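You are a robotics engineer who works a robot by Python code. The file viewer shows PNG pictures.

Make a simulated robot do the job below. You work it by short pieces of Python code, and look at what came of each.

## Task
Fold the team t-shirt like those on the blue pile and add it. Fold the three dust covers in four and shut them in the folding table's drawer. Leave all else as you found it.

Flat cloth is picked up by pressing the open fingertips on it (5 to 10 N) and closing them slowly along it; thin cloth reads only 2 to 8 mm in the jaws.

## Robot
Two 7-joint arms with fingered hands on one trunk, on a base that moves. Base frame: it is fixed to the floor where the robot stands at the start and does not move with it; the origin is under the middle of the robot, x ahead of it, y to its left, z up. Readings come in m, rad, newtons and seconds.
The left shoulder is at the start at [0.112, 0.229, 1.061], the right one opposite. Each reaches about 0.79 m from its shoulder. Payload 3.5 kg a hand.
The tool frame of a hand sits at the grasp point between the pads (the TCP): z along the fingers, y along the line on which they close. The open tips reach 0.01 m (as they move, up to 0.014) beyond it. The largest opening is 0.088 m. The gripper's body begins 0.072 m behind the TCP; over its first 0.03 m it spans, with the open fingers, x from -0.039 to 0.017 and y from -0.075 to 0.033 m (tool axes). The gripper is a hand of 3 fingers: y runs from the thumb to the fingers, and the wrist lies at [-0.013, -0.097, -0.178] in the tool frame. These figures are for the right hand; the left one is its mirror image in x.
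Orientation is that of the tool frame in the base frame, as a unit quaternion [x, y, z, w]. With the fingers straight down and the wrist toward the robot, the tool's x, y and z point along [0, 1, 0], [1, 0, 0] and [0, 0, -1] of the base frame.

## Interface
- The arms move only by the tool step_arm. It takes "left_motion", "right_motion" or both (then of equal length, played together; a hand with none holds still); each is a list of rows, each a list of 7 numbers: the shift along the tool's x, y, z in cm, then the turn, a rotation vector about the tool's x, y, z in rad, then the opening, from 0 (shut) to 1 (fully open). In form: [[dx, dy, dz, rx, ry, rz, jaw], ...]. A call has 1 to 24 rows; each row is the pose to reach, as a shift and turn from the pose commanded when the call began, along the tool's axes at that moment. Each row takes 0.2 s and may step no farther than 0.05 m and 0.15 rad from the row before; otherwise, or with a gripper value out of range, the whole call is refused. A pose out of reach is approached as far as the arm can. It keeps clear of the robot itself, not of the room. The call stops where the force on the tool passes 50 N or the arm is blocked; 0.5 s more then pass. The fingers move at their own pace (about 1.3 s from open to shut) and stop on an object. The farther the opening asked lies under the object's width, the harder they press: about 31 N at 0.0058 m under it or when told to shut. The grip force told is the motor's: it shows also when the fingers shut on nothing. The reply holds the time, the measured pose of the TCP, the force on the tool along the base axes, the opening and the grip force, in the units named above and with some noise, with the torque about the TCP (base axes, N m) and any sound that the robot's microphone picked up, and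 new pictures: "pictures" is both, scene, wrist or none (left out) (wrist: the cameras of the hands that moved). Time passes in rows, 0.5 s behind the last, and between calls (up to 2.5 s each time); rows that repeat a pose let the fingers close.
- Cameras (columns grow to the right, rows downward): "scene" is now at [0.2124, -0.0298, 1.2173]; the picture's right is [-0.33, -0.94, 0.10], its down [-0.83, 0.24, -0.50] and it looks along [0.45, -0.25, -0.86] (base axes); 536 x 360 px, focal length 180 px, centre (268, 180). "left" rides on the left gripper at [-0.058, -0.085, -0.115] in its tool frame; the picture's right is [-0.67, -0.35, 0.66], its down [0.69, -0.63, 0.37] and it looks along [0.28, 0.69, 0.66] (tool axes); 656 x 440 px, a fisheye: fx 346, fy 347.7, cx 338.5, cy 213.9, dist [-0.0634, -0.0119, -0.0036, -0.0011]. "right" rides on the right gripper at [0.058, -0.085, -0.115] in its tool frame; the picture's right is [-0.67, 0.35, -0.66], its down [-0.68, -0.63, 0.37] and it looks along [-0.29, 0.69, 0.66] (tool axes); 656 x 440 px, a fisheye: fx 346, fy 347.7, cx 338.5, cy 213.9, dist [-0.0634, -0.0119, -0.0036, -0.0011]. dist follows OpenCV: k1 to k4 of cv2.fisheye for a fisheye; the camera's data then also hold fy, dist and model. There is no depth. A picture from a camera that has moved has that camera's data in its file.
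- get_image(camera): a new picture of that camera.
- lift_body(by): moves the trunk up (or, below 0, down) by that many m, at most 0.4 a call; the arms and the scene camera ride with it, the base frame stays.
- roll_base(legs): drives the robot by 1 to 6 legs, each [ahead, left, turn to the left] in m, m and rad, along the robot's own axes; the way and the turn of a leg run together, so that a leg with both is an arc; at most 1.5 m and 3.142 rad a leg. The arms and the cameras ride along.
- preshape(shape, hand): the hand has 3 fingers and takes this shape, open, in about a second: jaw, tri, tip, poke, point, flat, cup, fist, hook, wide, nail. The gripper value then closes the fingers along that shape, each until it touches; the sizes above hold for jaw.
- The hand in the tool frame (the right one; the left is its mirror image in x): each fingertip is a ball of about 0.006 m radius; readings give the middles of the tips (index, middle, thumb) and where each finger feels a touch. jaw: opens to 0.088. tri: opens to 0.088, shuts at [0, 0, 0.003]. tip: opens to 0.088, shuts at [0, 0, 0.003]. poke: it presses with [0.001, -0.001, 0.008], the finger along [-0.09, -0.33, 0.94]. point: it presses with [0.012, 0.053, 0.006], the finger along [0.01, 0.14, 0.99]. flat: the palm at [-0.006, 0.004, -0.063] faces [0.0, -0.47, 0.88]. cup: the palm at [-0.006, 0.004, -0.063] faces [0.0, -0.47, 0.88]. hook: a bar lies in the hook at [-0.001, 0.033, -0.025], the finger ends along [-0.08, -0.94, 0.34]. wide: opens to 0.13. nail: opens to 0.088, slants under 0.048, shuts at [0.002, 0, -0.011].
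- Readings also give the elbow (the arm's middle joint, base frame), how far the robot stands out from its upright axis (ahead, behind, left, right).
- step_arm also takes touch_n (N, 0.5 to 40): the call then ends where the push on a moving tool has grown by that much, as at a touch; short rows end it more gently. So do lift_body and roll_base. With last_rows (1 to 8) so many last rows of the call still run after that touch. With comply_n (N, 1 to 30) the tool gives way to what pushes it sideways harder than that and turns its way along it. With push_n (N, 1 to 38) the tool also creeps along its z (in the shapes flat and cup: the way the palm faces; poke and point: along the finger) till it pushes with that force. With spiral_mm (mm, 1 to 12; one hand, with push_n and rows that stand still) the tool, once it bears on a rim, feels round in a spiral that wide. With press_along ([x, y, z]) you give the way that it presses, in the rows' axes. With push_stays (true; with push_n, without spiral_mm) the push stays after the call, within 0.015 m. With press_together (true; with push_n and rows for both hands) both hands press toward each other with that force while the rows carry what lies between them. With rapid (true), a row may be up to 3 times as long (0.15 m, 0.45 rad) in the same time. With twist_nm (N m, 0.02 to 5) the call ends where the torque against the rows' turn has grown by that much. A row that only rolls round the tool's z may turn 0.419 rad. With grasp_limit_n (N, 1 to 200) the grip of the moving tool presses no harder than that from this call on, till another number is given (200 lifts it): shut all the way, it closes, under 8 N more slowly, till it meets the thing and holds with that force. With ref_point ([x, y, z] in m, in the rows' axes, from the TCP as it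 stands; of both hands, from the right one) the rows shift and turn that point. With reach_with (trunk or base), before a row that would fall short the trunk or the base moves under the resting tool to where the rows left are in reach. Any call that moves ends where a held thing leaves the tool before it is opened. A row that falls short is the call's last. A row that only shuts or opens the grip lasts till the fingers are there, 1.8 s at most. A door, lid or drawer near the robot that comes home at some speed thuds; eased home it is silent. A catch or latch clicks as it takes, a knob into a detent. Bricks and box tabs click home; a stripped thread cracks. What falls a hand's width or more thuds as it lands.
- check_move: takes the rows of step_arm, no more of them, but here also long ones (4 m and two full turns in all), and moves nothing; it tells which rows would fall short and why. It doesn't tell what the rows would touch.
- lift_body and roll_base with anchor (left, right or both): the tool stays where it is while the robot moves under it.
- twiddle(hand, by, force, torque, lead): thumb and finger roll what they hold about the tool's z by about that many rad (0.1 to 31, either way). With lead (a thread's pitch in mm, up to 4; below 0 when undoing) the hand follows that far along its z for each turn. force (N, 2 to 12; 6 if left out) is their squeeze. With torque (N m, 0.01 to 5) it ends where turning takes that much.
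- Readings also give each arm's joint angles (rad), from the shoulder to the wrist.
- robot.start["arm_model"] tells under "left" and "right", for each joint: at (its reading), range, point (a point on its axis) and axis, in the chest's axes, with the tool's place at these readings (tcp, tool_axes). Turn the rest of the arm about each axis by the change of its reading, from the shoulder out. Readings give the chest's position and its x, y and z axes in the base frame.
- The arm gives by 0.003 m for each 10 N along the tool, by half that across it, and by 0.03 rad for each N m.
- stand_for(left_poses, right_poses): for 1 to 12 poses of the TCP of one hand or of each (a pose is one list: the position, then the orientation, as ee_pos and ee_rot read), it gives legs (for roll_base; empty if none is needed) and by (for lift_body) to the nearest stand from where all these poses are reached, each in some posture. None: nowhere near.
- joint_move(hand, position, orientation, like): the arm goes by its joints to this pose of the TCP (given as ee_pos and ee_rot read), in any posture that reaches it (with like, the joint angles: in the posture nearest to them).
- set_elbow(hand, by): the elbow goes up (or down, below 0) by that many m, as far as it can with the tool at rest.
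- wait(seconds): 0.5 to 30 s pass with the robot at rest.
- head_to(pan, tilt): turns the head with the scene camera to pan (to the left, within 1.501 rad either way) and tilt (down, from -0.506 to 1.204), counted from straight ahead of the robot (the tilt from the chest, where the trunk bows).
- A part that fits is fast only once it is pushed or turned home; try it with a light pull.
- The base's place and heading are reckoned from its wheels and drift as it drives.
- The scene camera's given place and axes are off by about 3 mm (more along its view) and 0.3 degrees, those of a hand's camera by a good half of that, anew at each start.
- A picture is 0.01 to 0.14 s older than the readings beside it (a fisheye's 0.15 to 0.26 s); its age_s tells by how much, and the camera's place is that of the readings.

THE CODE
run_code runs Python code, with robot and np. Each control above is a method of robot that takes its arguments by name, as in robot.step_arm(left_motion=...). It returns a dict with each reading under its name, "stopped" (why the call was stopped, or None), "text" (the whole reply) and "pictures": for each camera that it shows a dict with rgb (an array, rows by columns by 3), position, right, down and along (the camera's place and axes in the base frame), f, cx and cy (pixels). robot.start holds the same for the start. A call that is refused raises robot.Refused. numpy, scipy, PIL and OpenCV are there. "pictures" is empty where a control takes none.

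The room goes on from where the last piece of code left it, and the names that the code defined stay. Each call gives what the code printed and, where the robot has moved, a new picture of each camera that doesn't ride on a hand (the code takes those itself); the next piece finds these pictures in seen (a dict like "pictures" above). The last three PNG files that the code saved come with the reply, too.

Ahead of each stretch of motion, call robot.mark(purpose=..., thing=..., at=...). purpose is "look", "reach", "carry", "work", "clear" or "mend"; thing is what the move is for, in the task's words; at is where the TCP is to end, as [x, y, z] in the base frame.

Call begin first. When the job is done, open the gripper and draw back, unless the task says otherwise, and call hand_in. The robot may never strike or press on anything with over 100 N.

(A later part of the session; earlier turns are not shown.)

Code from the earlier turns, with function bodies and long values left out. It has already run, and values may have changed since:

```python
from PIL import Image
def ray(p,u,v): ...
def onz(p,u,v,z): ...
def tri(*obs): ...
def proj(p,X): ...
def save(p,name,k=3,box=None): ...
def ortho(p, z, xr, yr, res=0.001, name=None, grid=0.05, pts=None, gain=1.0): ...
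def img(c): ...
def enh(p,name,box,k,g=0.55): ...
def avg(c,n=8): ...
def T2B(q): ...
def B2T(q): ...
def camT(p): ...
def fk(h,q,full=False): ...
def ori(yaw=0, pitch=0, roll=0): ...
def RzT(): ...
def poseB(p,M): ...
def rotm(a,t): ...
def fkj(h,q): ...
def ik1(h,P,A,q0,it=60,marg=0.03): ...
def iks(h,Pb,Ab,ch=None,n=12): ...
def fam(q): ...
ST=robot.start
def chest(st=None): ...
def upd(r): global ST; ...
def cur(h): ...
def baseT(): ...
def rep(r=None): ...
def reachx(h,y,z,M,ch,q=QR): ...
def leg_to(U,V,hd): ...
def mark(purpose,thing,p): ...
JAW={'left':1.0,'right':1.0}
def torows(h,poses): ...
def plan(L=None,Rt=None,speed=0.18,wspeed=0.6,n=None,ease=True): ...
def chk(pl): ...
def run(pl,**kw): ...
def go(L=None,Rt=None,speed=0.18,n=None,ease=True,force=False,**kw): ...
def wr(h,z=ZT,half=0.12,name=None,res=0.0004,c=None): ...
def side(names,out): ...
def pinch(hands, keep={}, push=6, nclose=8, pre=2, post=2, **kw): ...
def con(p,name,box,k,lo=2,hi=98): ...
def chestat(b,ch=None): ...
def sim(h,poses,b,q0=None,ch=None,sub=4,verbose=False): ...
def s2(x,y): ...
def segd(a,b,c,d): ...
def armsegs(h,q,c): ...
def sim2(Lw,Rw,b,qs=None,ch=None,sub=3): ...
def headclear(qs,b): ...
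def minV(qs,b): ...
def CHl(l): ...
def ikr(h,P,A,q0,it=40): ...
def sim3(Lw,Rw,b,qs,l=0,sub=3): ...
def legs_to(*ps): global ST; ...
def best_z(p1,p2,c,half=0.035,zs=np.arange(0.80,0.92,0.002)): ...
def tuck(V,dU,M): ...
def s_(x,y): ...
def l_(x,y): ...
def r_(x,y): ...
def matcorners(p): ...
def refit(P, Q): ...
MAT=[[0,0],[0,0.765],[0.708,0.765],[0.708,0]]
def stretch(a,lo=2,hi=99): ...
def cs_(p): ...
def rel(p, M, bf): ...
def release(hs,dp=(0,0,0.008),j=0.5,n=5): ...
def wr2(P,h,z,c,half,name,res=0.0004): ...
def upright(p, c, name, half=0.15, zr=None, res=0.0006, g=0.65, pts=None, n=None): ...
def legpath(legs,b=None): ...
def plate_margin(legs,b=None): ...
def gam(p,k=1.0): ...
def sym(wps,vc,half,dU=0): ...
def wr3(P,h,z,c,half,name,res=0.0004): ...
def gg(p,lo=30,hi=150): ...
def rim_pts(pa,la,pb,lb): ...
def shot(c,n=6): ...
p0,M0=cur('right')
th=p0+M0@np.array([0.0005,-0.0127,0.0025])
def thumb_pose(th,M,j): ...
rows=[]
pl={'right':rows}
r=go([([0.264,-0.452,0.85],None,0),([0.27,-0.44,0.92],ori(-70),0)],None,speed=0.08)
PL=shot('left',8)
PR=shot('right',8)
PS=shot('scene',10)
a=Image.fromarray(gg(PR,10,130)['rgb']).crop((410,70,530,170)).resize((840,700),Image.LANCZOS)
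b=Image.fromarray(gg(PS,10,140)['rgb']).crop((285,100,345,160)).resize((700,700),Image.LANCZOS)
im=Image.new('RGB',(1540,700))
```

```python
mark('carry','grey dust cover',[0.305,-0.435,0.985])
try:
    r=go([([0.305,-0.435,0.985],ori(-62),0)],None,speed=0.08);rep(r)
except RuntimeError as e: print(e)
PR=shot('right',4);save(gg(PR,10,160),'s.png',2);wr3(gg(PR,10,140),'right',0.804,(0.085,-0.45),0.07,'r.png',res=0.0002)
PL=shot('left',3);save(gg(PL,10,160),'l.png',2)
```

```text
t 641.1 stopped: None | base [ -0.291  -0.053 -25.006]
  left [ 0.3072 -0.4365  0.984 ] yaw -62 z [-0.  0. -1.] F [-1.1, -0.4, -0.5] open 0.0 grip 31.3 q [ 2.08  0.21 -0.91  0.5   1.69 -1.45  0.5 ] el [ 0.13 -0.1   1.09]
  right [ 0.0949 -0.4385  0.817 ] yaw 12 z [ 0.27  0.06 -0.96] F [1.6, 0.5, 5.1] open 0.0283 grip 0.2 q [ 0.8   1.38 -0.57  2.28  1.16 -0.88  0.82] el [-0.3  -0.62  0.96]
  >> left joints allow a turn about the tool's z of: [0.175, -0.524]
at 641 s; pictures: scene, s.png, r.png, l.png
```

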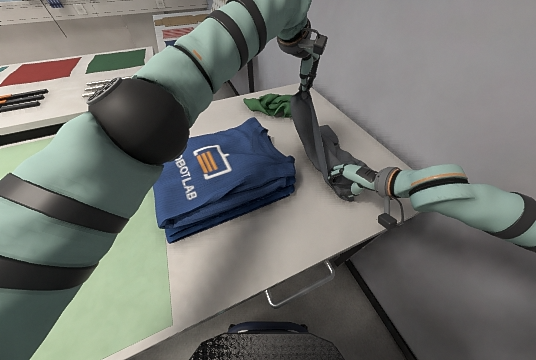

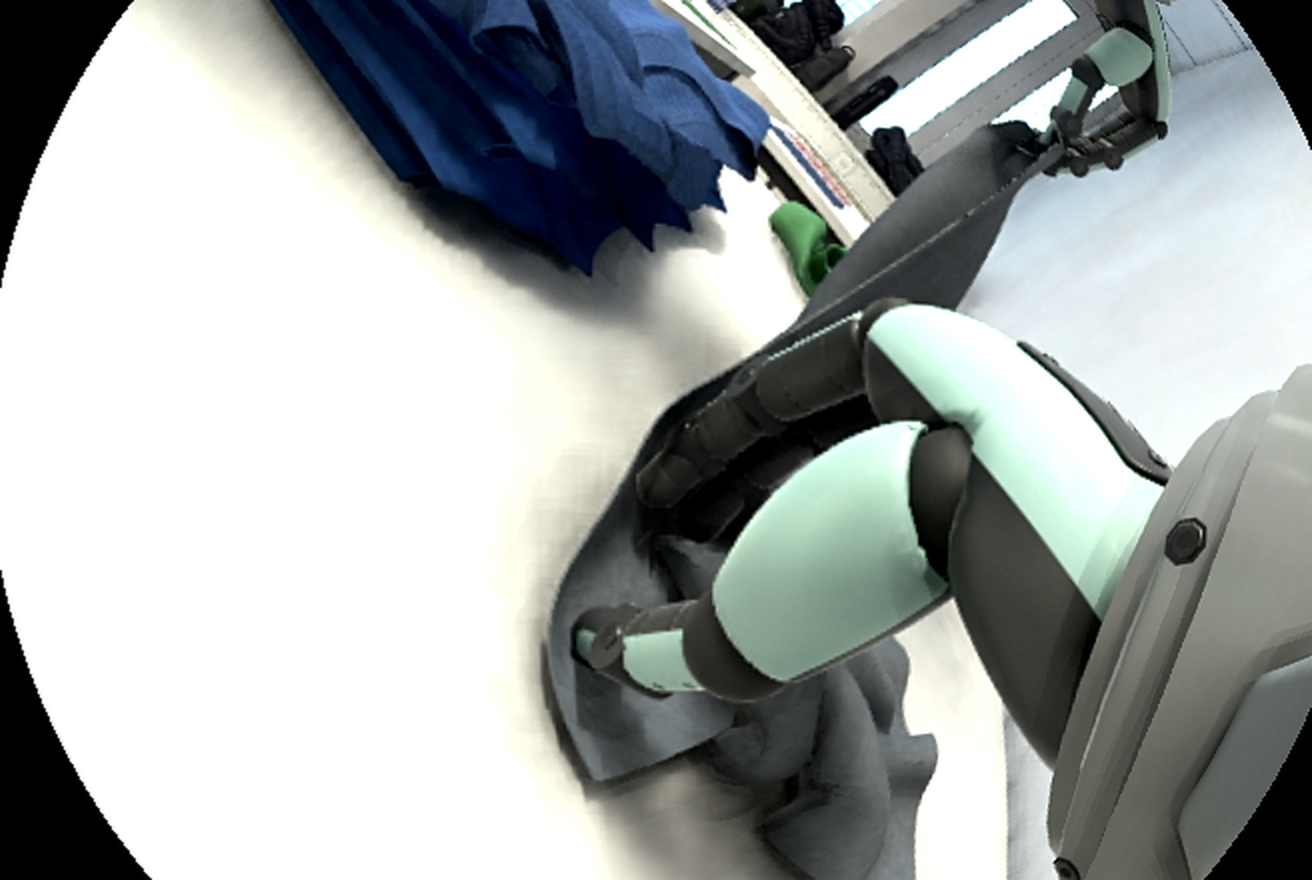

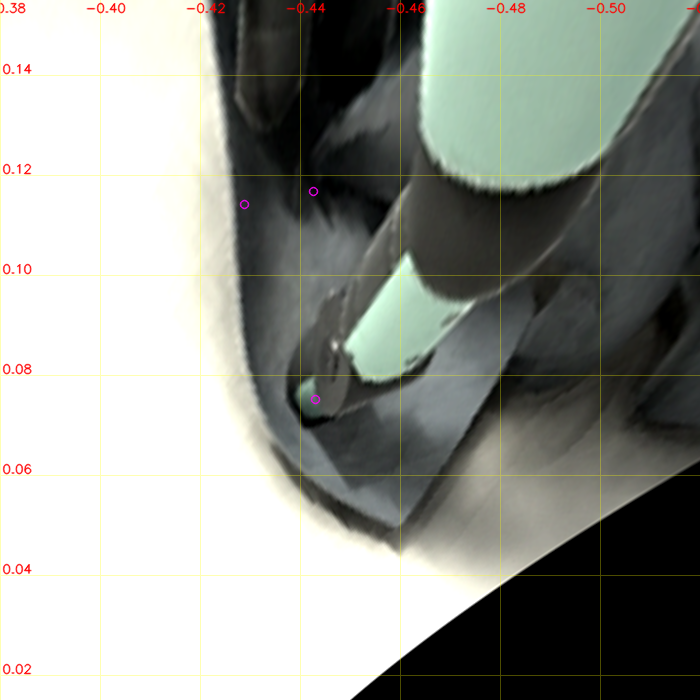

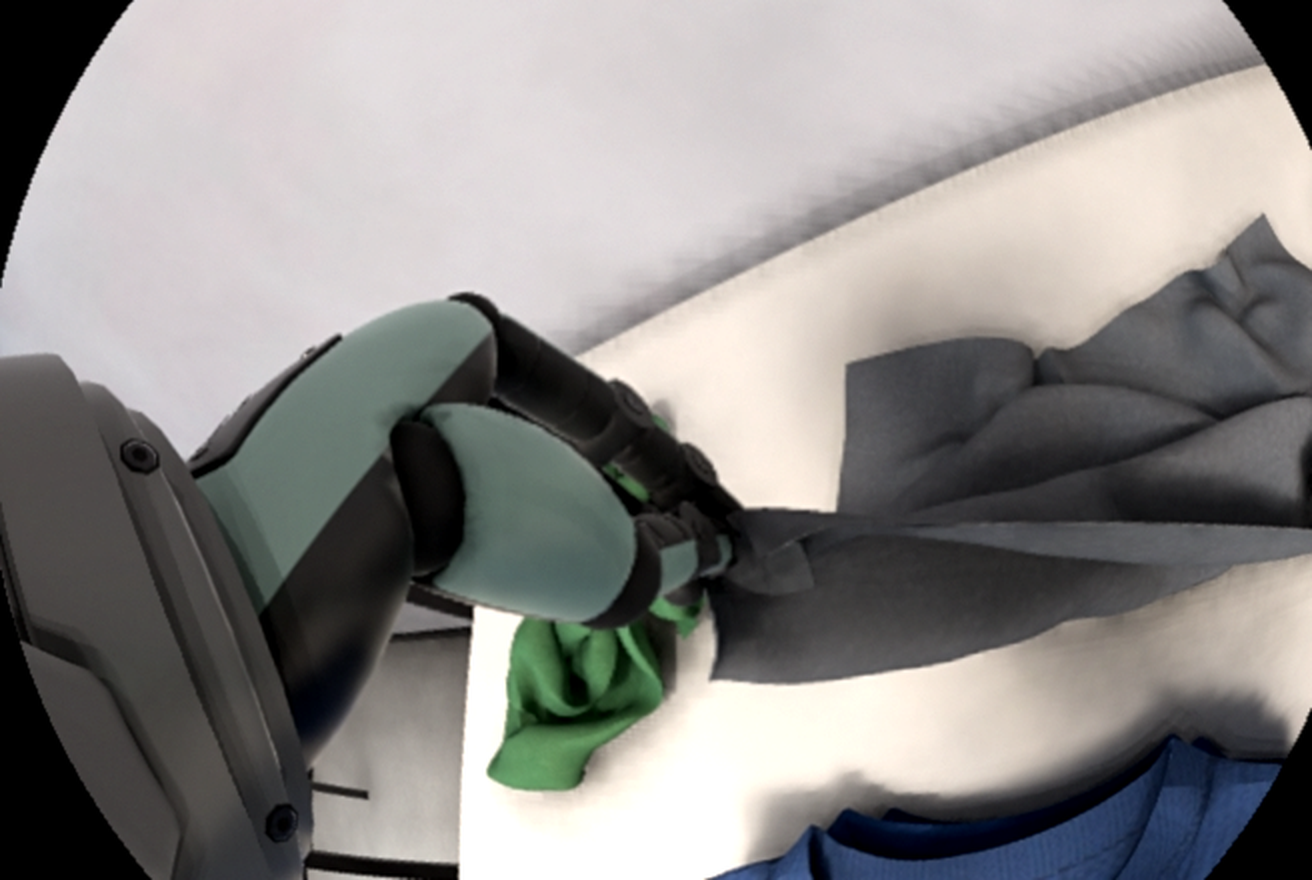

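```python
p0,M0=cur('right');pD=np.array([0.0745,-0.457,0.8145]);M1=ori(5,2)
mark('reach','grey dust cover',pD)
r=go([([0.29,-0.437,0.972],ori(-63),0),([0.285,-0.437,0.965],ori(-64),0),([0.285,-0.437,0.965],ori(-64),0)],
     [(p0+[-0.003,0,0.014],ori(11,13),0.33),(pD+[0.002,0,0.014],ori(6,4),0.32),(pD,M1,0.32)],speed=0.05);rep(r)
PR=shot('right',4);save(gg(PR,10,160),'s.png',4,(200,170,420,400));wr3(gg(PR,10,140),'right',0.804,(0.085,-0.45),0.07,'r.png',res=0.0002)
```

```text
t 643.3 stopped: None | base [ -0.291  -0.053 -25.006]
  left [ 0.2838 -0.4367  0.9663] yaw -64 z [-0.   -0.01 -1.  ] F [-0.1, 0.2, 1.2] open 0.0 grip 30.9 q [ 1.99  0.3  -0.98  0.79  1.69 -1.44  0.64] el [ 0.16 -0.07  1.07]
  right [ 0.0741 -0.4563  0.8114] yaw 5 z [ 0.04  0.   -1.  ] F [0.4, -0.5, 0.1] open 0.0276 grip 0.0 q [ 0.97  1.42 -0.68  2.26  1.4  -1.18  0.98] el [-0.28 -0.62  0.99]
  >> left joints allow a turn about the tool's z of: [0.349, -0.873]
  >> right joints allow a turn about the tool's z of: [1.222, -2.094]
at 644 s; pictures: scene, s.png, r.png
```

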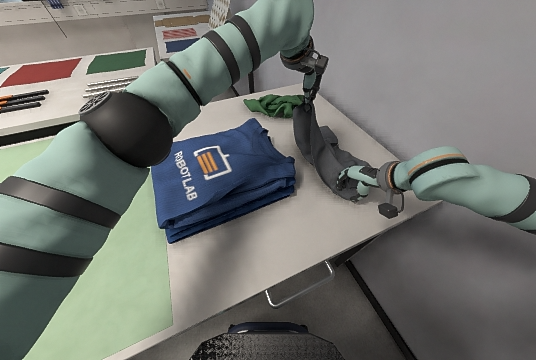

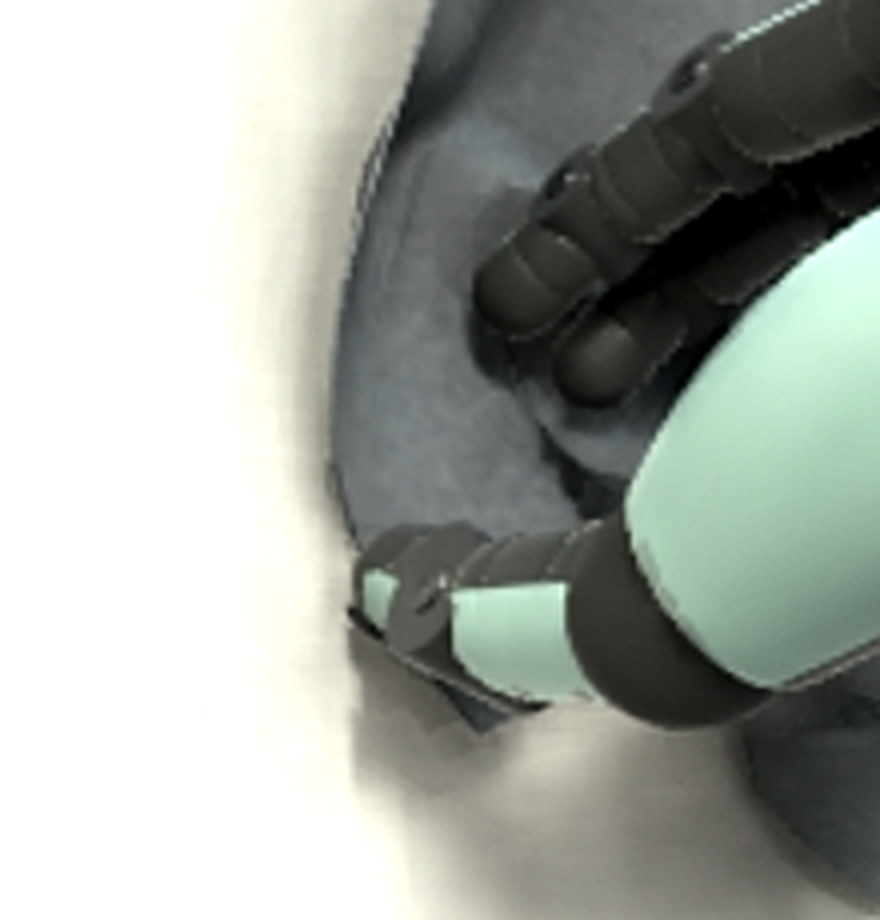

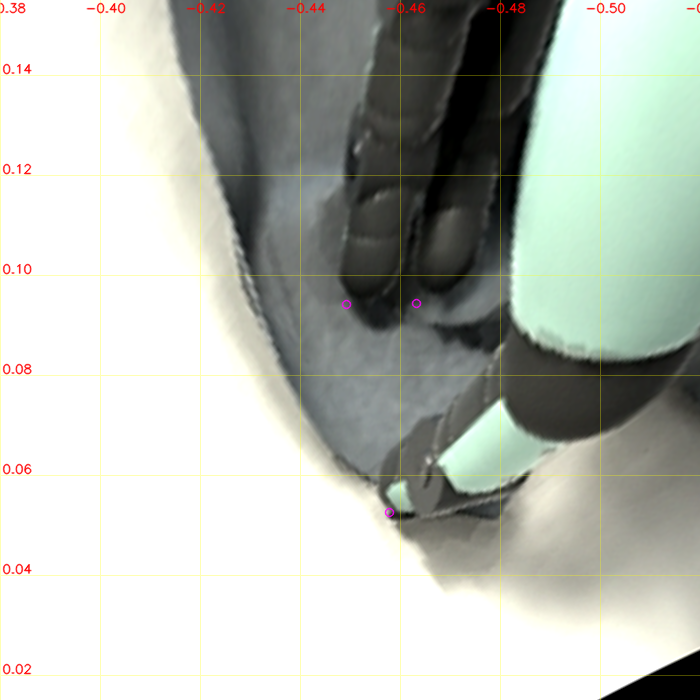

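```python
q0={h:np.array(ST[h+'_joint angles']) for h in('left','right')}
M1=ori(40,0);pD=thumb_pose(np.array([0.056,-0.471,0.8095]),M1,0.25);print(pD)
c=chestat(baseT(),CHl(-0.022))
q,e,pts=ikr('right',c['A'].T@(pD-c['p']),c['A'].T@M1,q0['right'],it=60);print(e,q.round(2),[(c['A']@x+c['p']).round(3).tolist() for x in pts[2:6]])
p0,M0=cur('right');pD[2]=0.8135
el=(c['A']@pts[3]+c['p'])
assert el[1]>-0.632
mark('mend','grey dust cover',pD)
r=go(None,[(p0+[0,0,0.016],ori(12,1),0.32),(pD+[0,0,0.018],M1,0.25),(pD,M1,0.25)],speed=0.05);rep(r)
PR=shot('right',4);save(gg(PR,10,160),'s.png',4,(200,170,420,400));wr3(gg(PR,10,140),'right',0.804,(0.085,-0.45),0.07,'r.png',res=0.0002)
```

```text
[ 0.0698 -0.4601  0.812 ]
0.00027967879639072344 [ 1.08  1.45 -0.73  2.05  2.03 -1.1  -0.04] [[-0.286, -0.412, 1.002], [-0.269, -0.624, 0.994], [-0.174, -0.612, 0.992], [0.003, -0.532, 0.99]]
t 645.9 stopped: None | base [ -0.291  -0.053 -25.006]
  left [ 0.2839 -0.4367  0.9663] yaw -64 z [-0.   -0.01 -1.  ] F [-0.6, 0.5, -0.6] open 0.0 grip 31.1 q [ 1.99  0.3  -0.98  0.79  1.69 -1.44  0.64] el [ 0.16 -0.07  1.07]
  right [ 0.0711 -0.4584  0.8129] yaw 40 z [ 0.  0. -1.] F [0.5, 0.5, 0.7] open 0.0222 grip 0.0 q [ 0.98  1.38 -0.63  2.04  2.   -1.18 -0.01] el [-0.27 -0.62  0.98]
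  >> right joints allow a turn about the tool's z of: [1.92, -1.396]
at 646 s; pictures: scene, s.png, r.png
```

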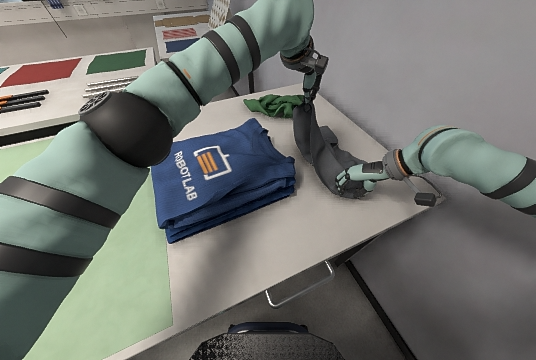

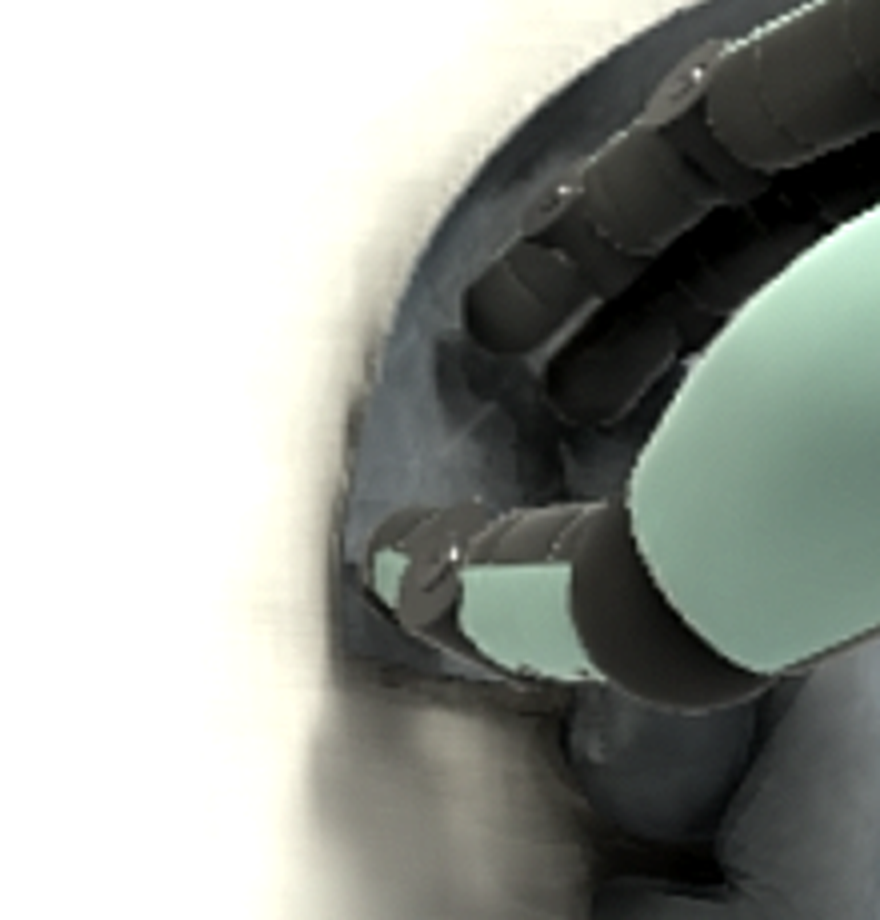

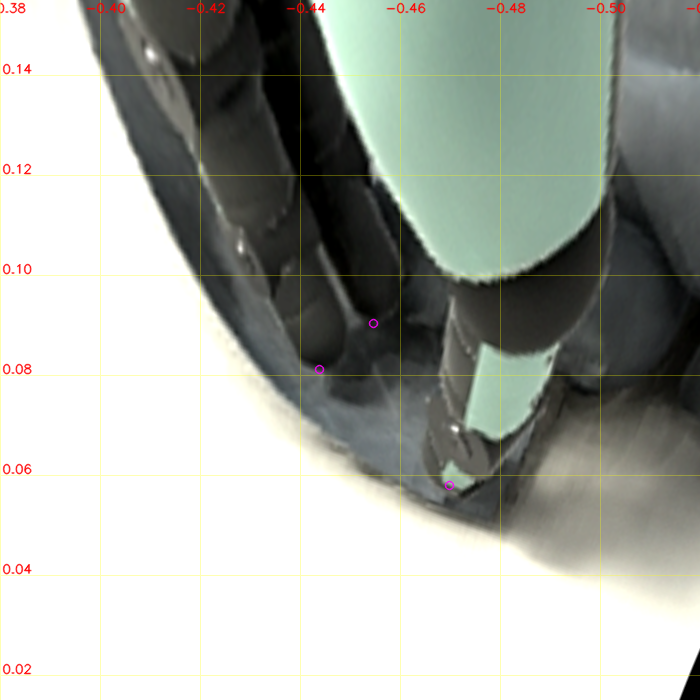

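```python
mark('reach','grey dust cover',pD)
r=pinch(['right'],{},push=6,nclose=6,pre=3);rep(r);print(ST['right_fingertips'])
PR=shot('right',4);save(gg(PR,5,130),'r.png',5,(220,200,420,380))
```

```text
t 649.2 stopped: None | base [ -0.291  -0.053 -25.006]
  left [ 0.2836 -0.4365  0.9663] yaw -64 z [-0.   -0.01 -1.  ] F [0.3, -0.3, 0.2] open 0.0 grip 31.8 q [ 1.99  0.3  -0.98  0.78  1.69 -1.44  0.64] el [ 0.16 -0.07  1.07]
  right [ 0.0709 -0.4586  0.8082] yaw 40 z [ 0.  0. -1.] F [-1.2, -1.2, 7.3] open 0.0023 grip 30.8 q [ 0.97  1.37 -0.64  2.03  1.98 -1.17 -0.02] el [-0.27 -0.62  0.98]
  >> right joints allow a turn about the tool's z of: [1.92, -1.396]
[[0.0059, 0.0054, 0.0018], [-0.0093, -0.0006, -0.0021], [0.0001, 0.0017, -0.0004]]
at 649 s; pictures: scene, r.png
```

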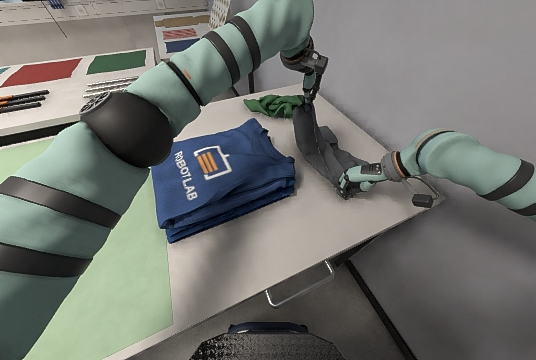

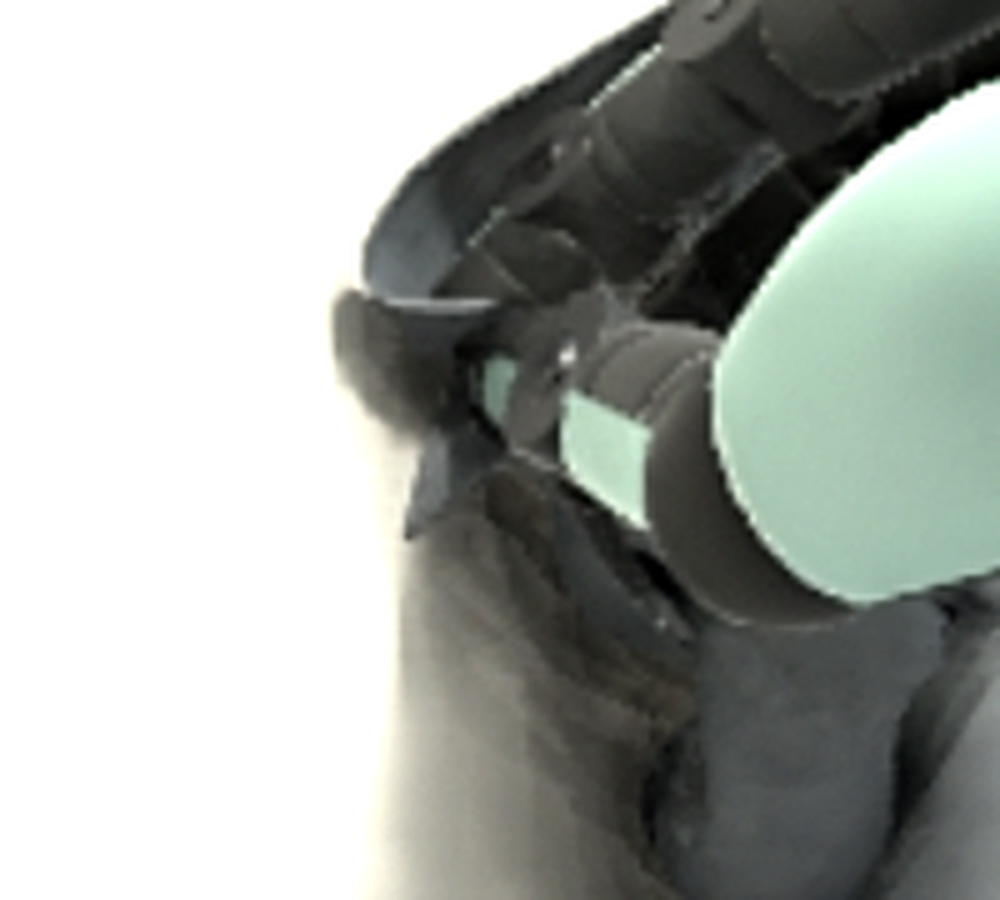

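```python
b=baseT()
def B_(a,l,z,b=None):
    b=baseT() if b is None else b;t=np.radians(b[2]);return np.array([b[0]+a*np.cos(t)-l*np.sin(t),b[1]+a*np.sin(t)+l*np.cos(t),z])
q0={h:np.array(ST[h+'_joint angles']) for h in('left','right')}
Lw=[([0.283,-0.436,0.985],ori(-64),0),([0.295,-0.41,1.06],ori(-66,5),0),([0.29,-0.32,1.18],ori(-70,10),0),(B_(0.52,0.152,1.245),ori(-70,15),0)]
Rw=[([0.07,-0.456,0.87],ori(36),0),([0.055,-0.45,1.0],ori(25,3),0),([0.06,-0.445,1.16],ori(18,8),0),(B_(0.52,-0.152,1.245),ori(20,15),0)]
for a,c in zip(Lw,Rw): print(np.round(a[0],3),np.round(c[0],3),np.linalg.norm(np.array(a[0])-c[0]).round(3))
s,q=sim3([cur('left')]+Lw,[cur('right')]+Rw,b,q0,-0.022);print(s,q)
pl=plan(Lw,Rw,speed=0.14);print(len(pl['left']),chk(pl))
```

```text
[ 0.283 -0.436  0.985] [ 0.07  -0.456  0.87 ] 0.243
[ 0.295 -0.41   1.06 ] [ 0.055 -0.45   1.   ] 0.251
[ 0.29 -0.32  1.18] [ 0.06  -0.445  1.16 ] 0.263
[ 0.245 -0.135  1.245] [ 0.116 -0.411  1.245] 0.304
{'err': 0.0, 'clear': 0.146, 'el': 0.99, 'head': 0.178, 'minV': -0.68} {'left': array([ 2.2063,  1.2022, -0.7058,  1.4556,  2.4188, -1.9077,  0.8264]), 'right': array([ 2.2192,  1.2087, -0.7324,  1.4601,  2.4191, -1.8823,  0.8172])}
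21 every row is in reach
at 649 s; pictures: scene
```

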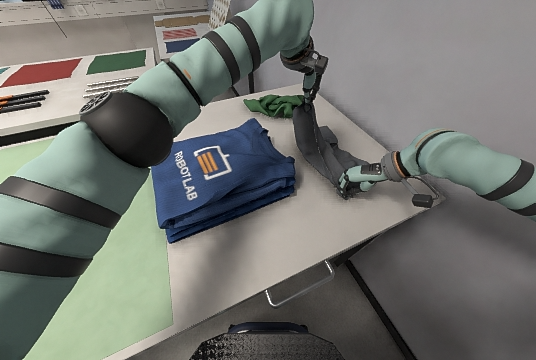

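```python
Lw=[([0.283,-0.436,0.985],ori(-64),0),([0.285,-0.42,1.07],ori(-66,8),0),([0.285,-0.385,1.19],ori(-68,18),0),([0.28,-0.29,1.245],ori(-70,18),0),(B_(0.52,0.152,1.245),ori(-70,15),0)]
Rw=[([0.07,-0.456,0.87],ori(36),0),([0.05,-0.45,1.01],ori(25,3),0),([0.045,-0.445,1.17],ori(18,8),0),([0.065,-0.44,1.24],ori(18,12),0),(B_(0.52,-0.152,1.245),ori(20,15),0)]
s,q=sim3([cur('left')]+Lw,[cur('right')]+Rw,b,q0,-0.022);print(s)
mark('carry','grey dust cover',B_(0.52,-0.152,1.245))
r=go(Lw,Rw,speed=0.15);rep(r)
PR=shot('right',4);PL=shot('left',4);PS=shot('scene',4)
save(gg(PR,5,160),'r.png',1.5);save(gg(PL,5,160),'l.png',1.5);save(gg(PS,5,200),'s.png',2)
```

```text
{'err': 0.0, 'clear': 0.141, 'el': 0.99, 'head': 0.175, 'minV': -0.68}
t 654.3 stopped: None | base [ -0.291  -0.053 -25.006]
  left [ 0.2452 -0.1354  1.2453] yaw -70 z [ 0.09 -0.24 -0.97] F [-1.5, -1.9, -0.4] open 0.0 grip 30.9 q [ 2.14  1.18 -0.65  1.48  2.4  -1.92  0.85] el [0.18 0.17 1.17]
  right [ 0.1205 -0.4111  1.242 ] yaw 20 z [ 0.24  0.09 -0.97] F [-0.1, 1.8, 0.2] open 0.0018 grip 31.2 q [ 2.15  1.19 -0.67  1.48  2.4  -1.9   0.83] el [-0.16 -0.56  1.17]
  >> left joints allow a turn about the tool's z of: [0.698, -1.92]
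  >> right joints allow a turn about the tool's z of: [1.92, -0.698]
at 657 s; pictures: scene, r.png, l.png, s.png
```

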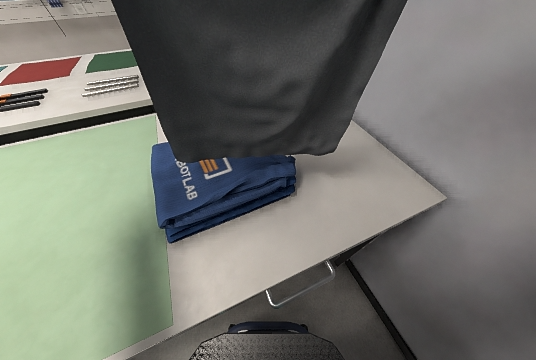

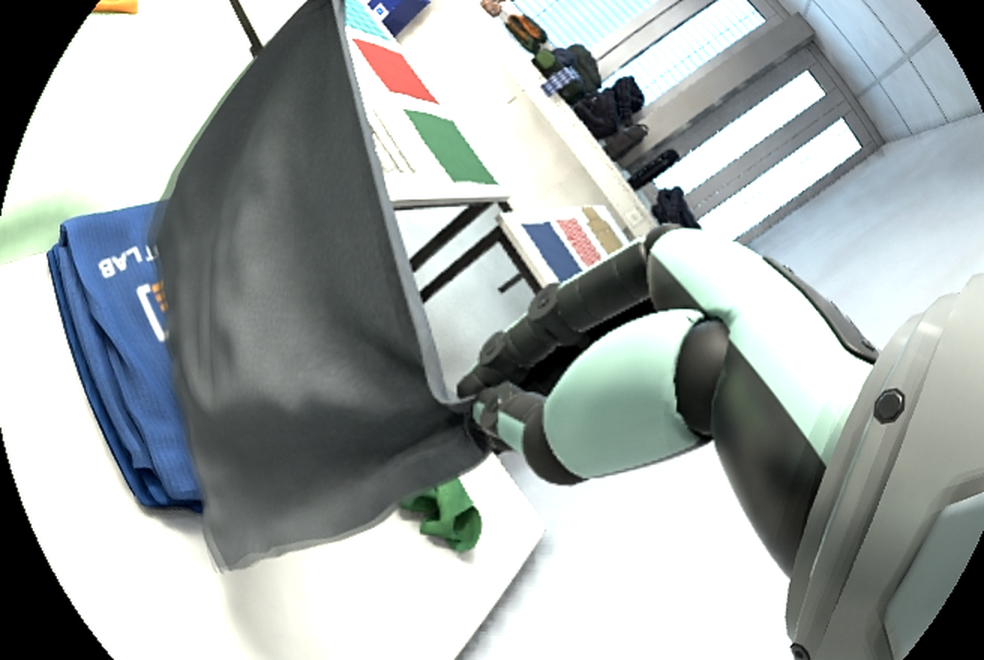

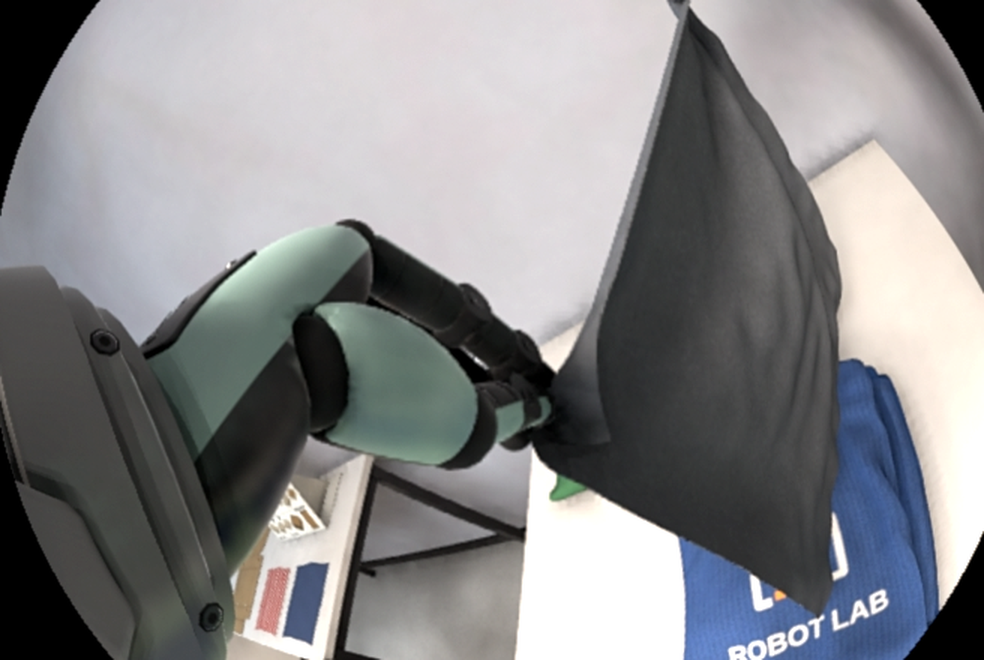

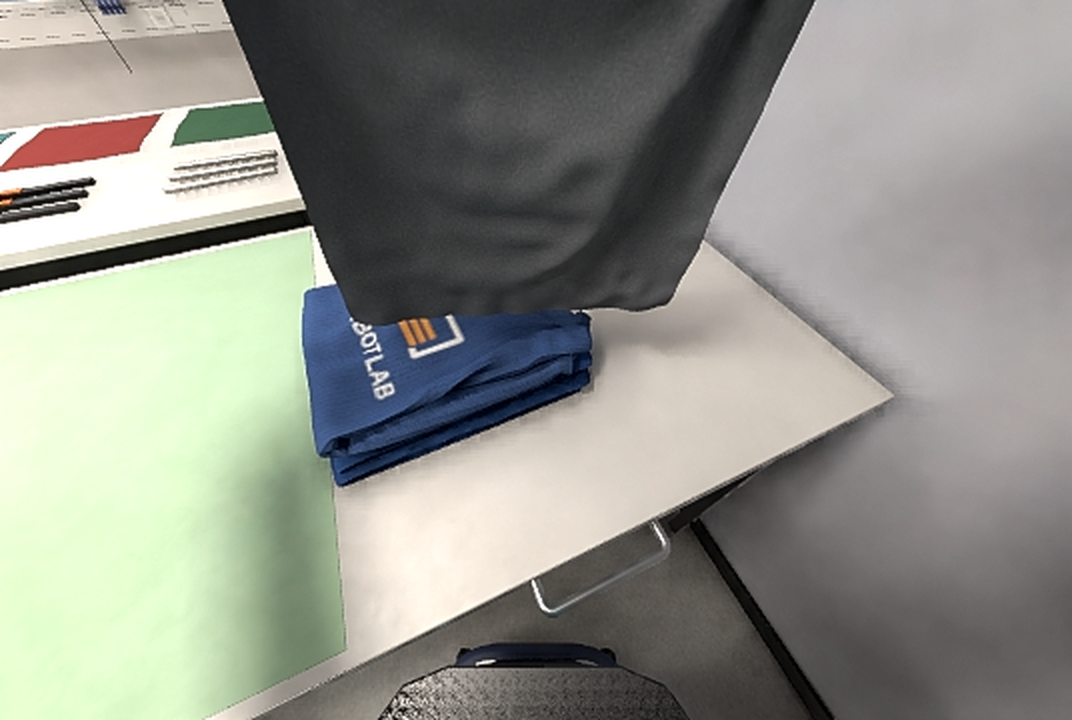

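```python
legs=legs_to((-0.42,0.40,0));print(legs,plate_margin(legs));print(np.round(legpath(legs),3)[::3])
```

```text
[[-0.2262389285078308, 0.4177208644260402, 0.43643663517278164]] 0.054
[[ -0.292  -0.029 -23.756]
 [ -0.3     0.041 -20.005]
 [ -0.313   0.111 -16.254]
 [ -0.33    0.181 -12.503]
 [ -0.352   0.248  -8.752]
 [ -0.378   0.315  -5.001]
 [ -0.409   0.379  -1.25 ]]
at 657 s; pictures: none, as the robot has not moved
```

```python
print(plate_margin([[0,0,0.0001]]))
mark('carry','grey dust cover',B_(0.52,-0.152,1.245,(-0.42,0.40,0)))
r=upd(robot.roll_base(legs=legs));rep(r)
PS=shot('scene',6);save(PS,'s.png',3)
```

```text
0.043
t 660.5 stopped: None | base [-0.426  0.399  0.147]
  left [0.0946 0.5574 1.2439] yaw -45 z [ 0.18 -0.18 -0.97] F [-0.7, -1.6, 0.6] open 0.0 grip 31.2 q [ 2.14  1.18 -0.65  1.48  2.4  -1.92  0.84] el [-0.1   0.81  1.17]
  right [0.0984 0.2542 1.2431] yaw 46 z [ 0.18  0.18 -0.97] F [-0.2, 1.8, 0.7] open 0.0016 grip 31.3 q [ 2.14  1.19 -0.67  1.48  2.4  -1.9   0.83] el [-0.09 -0.    1.16]
at 662 s; pictures: scene, s.png
```

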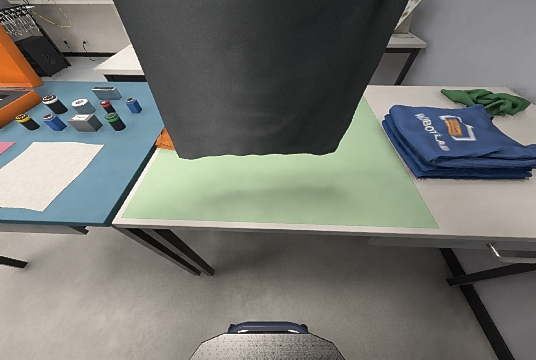

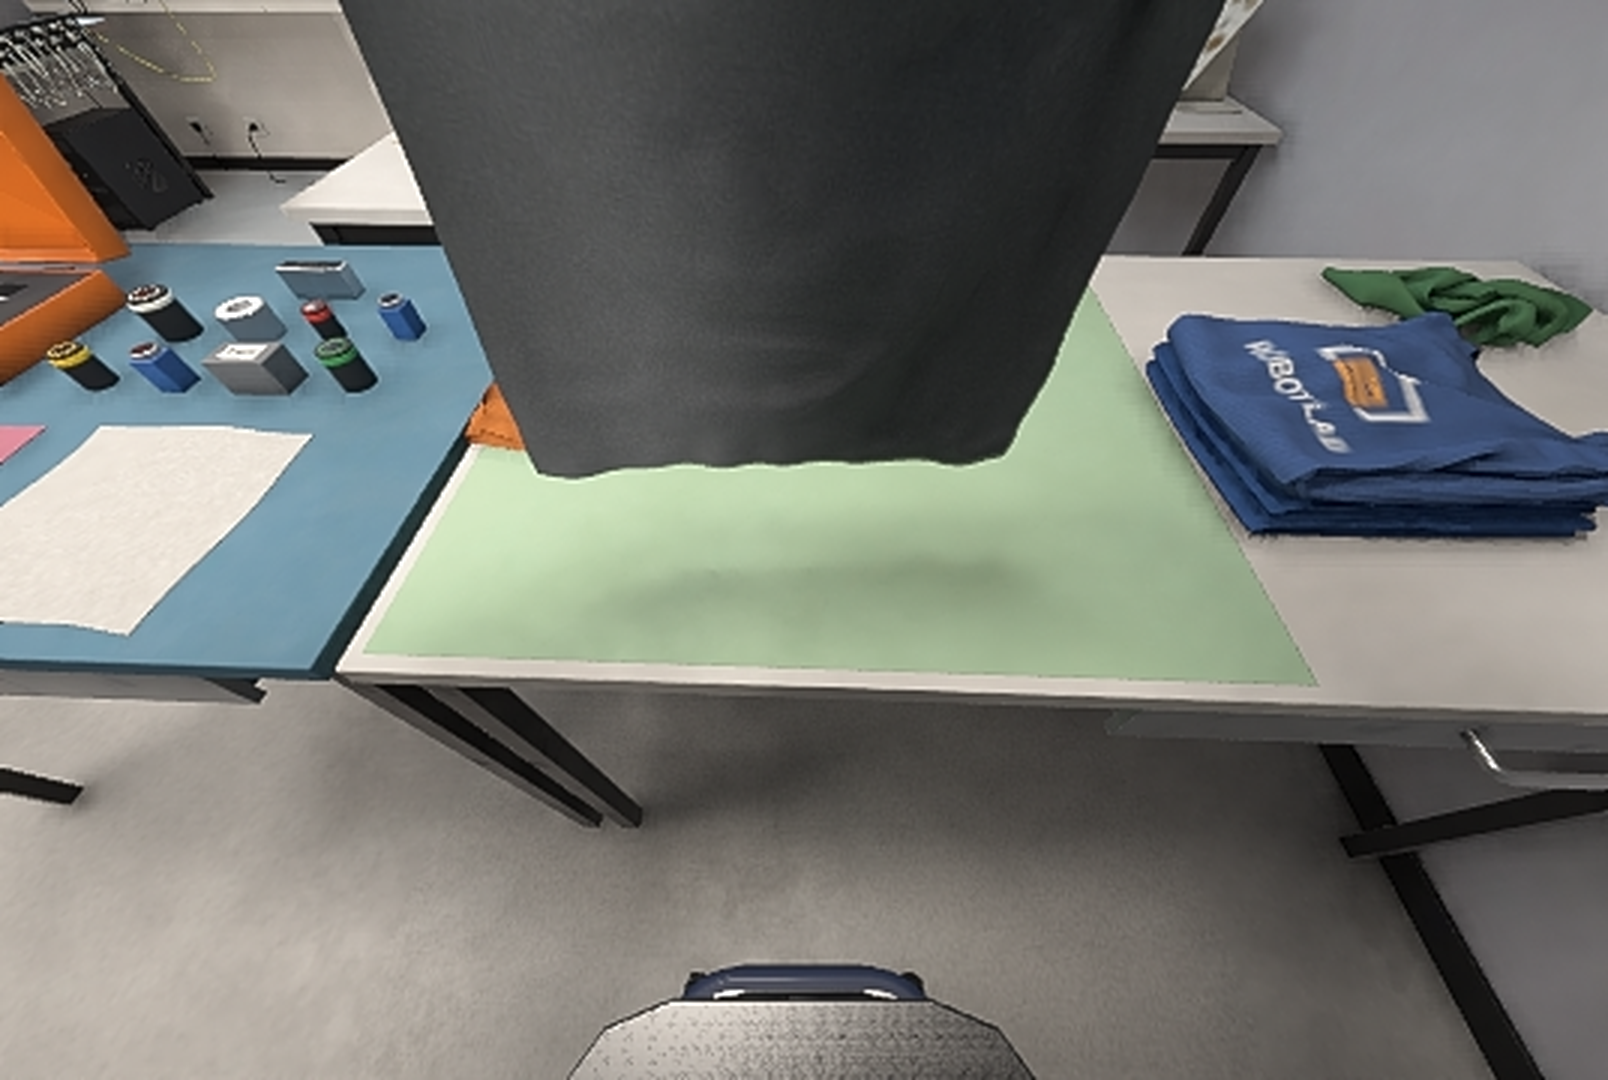

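```python
f3=lambda x,y:(x/3-1/3,y/3-1/3)
a=onz(PS,*f3(362,652),0.802);c=onz(PS,*f3(1319,686),0.802);d=onz(PS,*f3(1091,292),0.802);print(a,c,d,MAT)
PL=shot('left',4);PR=shot('right',4)
save(gg(PR,5,200),'r.png',2);save(gg(PL,5,200),'l.png',2)
ortho(PS,0.802,(-0.08,0.8),(-0.1,0.9),res=0.001,name='s.png');
```

```text
[0.0091 0.7677 0.802 ] [-0.0146  0.0004  0.802 ] [ 0.5941 -0.0134  0.802 ] [[0, 0], [0, 0.765], [0.708, 0.765], [0.708, 0]]
at 662 s; pictures: r.png, l.png, s.png
```

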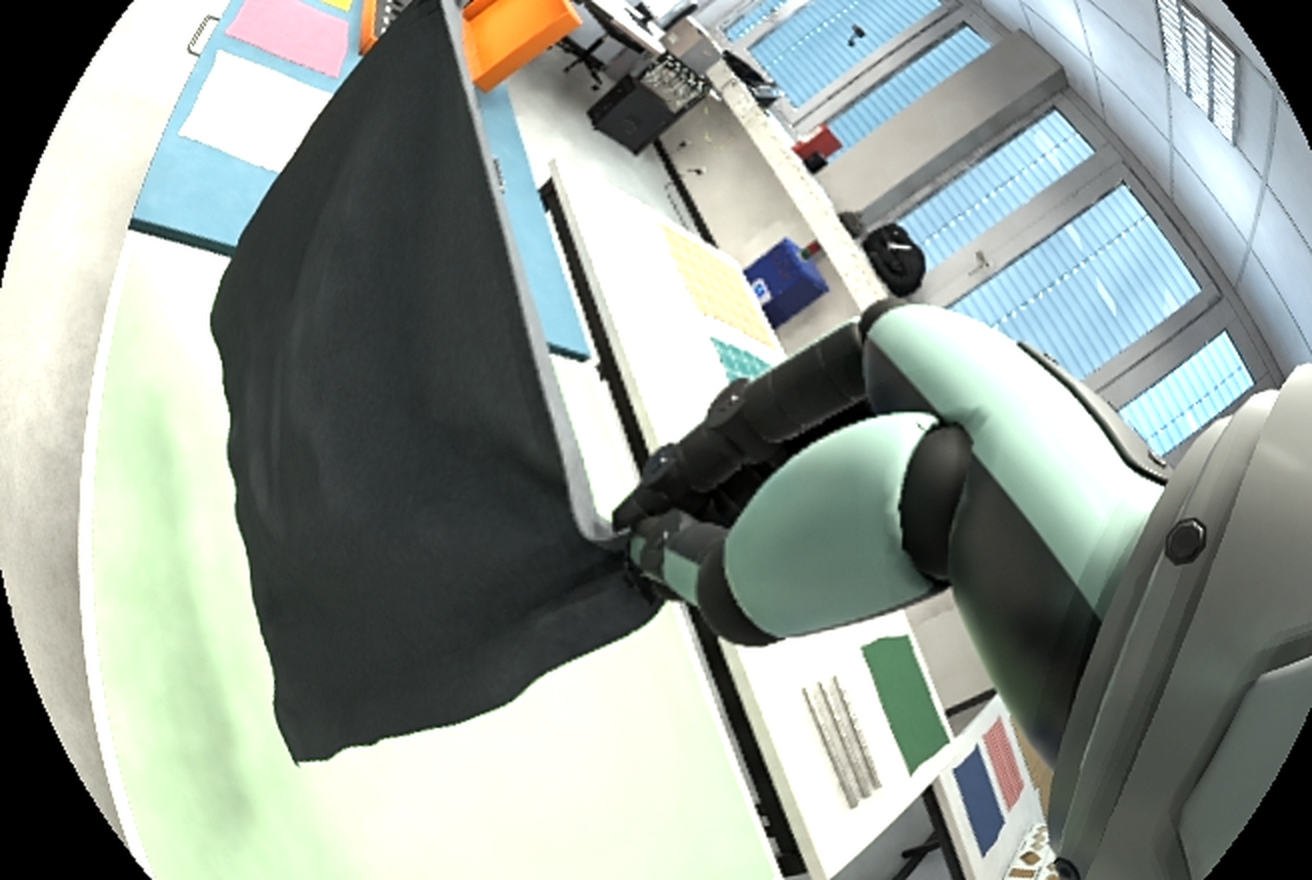

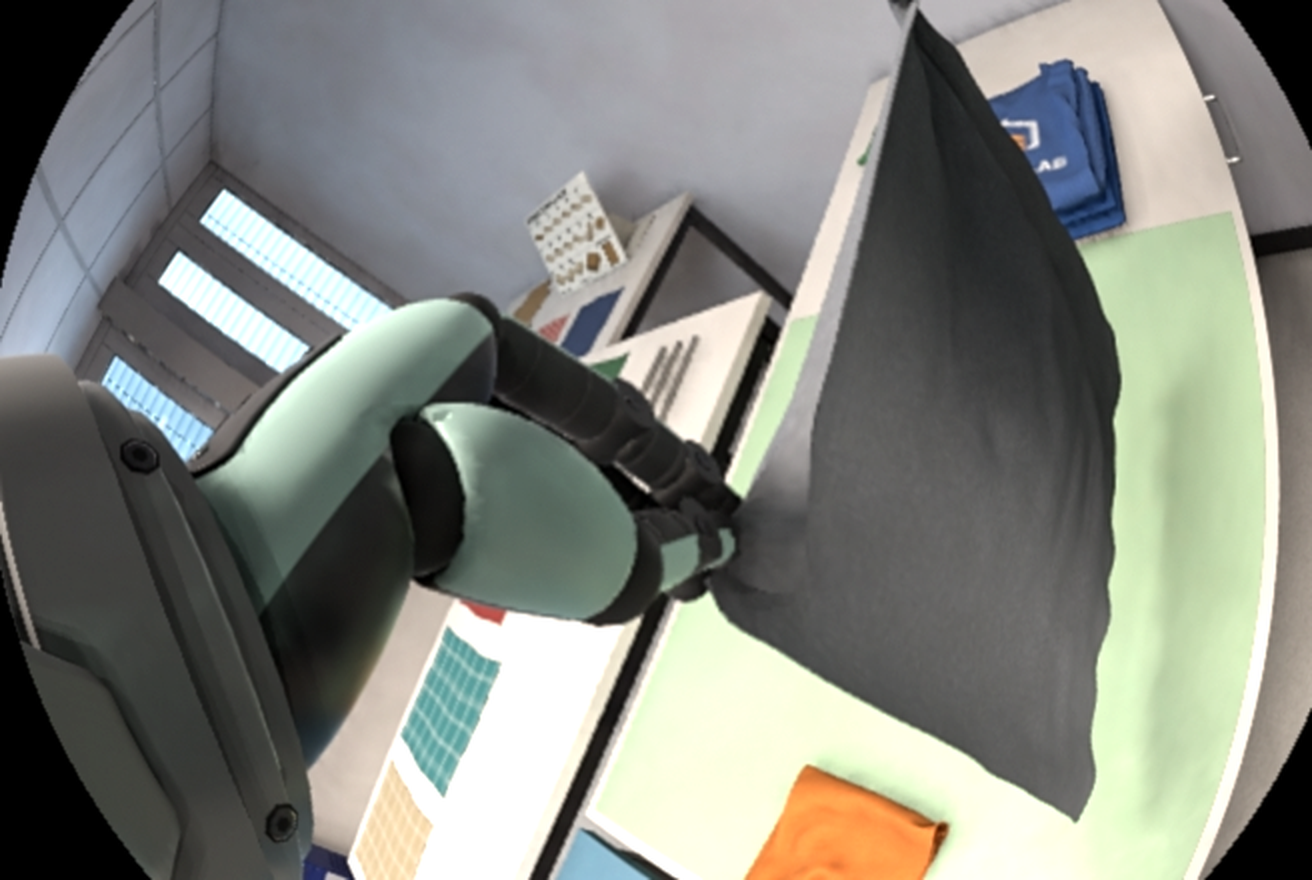

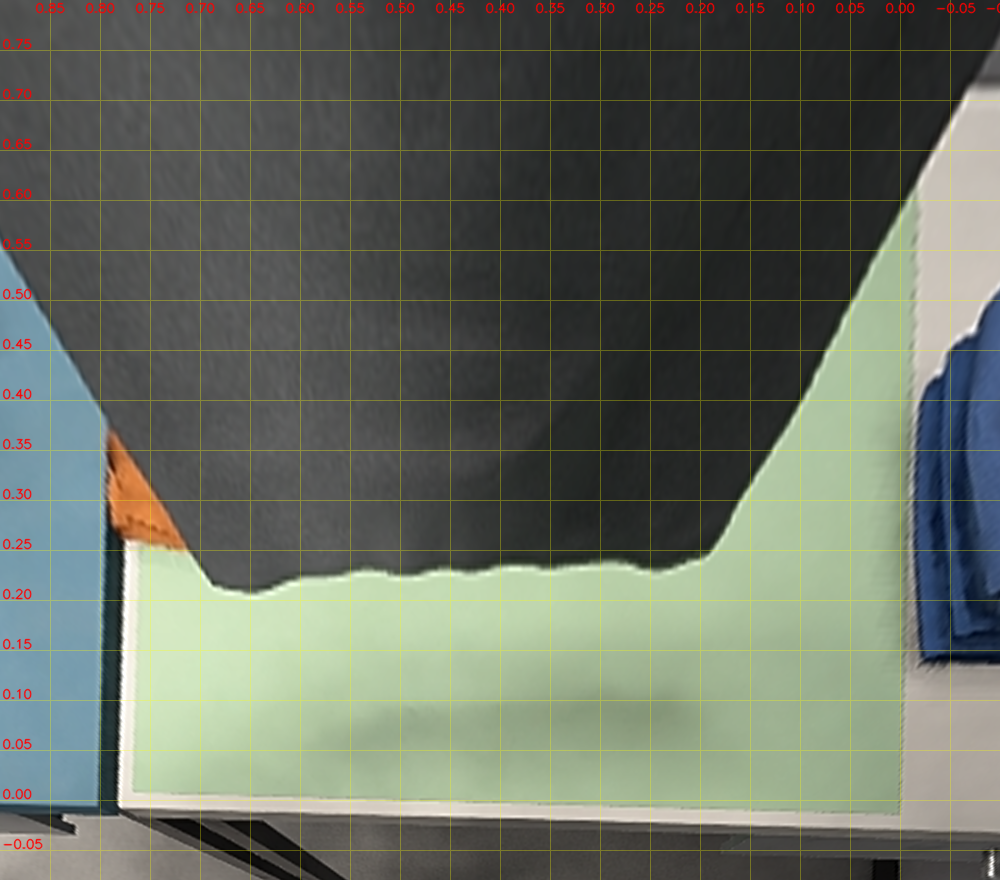

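```python
refit([a,c,d],[[0,0.765],[0,0],[0.609,0]])
PS=shot('scene',6);PL=shot('left',4);PR=shot('right',4)
f2=lambda x,y:(x/2-.25,y/2-.25)
print(tri((PS,*f3(537,472)),(PL,*f2(1077,822))),tri((PS,*f3(1007,455)),(PR,*f2(297,764))))
print(onz(PL,*f2(808,766),0.81),onz(PL,*f2(947,824),0.81))
rep()
```

```text
dth -1.64 t [-0.014   0.0025] res [[0.001, 0.001], [-0.001, -0.002], [-0.001, 0.002]]
(array([0.0814, 0.5954, 0.9348]), [0.0001, 0.0001]) (array([0.1263, 0.2521, 0.9206]), [0.0001, 0.0001])
[0.4009 0.6048 0.81  ] [0.2317 0.6195 0.81  ]
t 660.5 stopped: None | base [-0.423  0.385  1.789]
  left [0.0927 0.5578 1.2439] yaw -43 z [ 0.19 -0.17 -0.97] F [-0.7, -1.6, 0.6] open 0.0 grip 31.2 q [ 2.14  1.18 -0.65  1.48  2.4  -1.92  0.84] el [-0.1   0.8   1.17]
  right [0.1051 0.2548 1.2431] yaw 47 z [ 0.17  0.19 -0.97] F [-0.2, 1.8, 0.7] open 0.0016 grip 31.3 q [ 2.14  1.19 -0.67  1.48  2.4  -1.9   0.83] el [-0.07 -0.01  1.16]
at 662 s; pictures: none, as the robot has not moved
```

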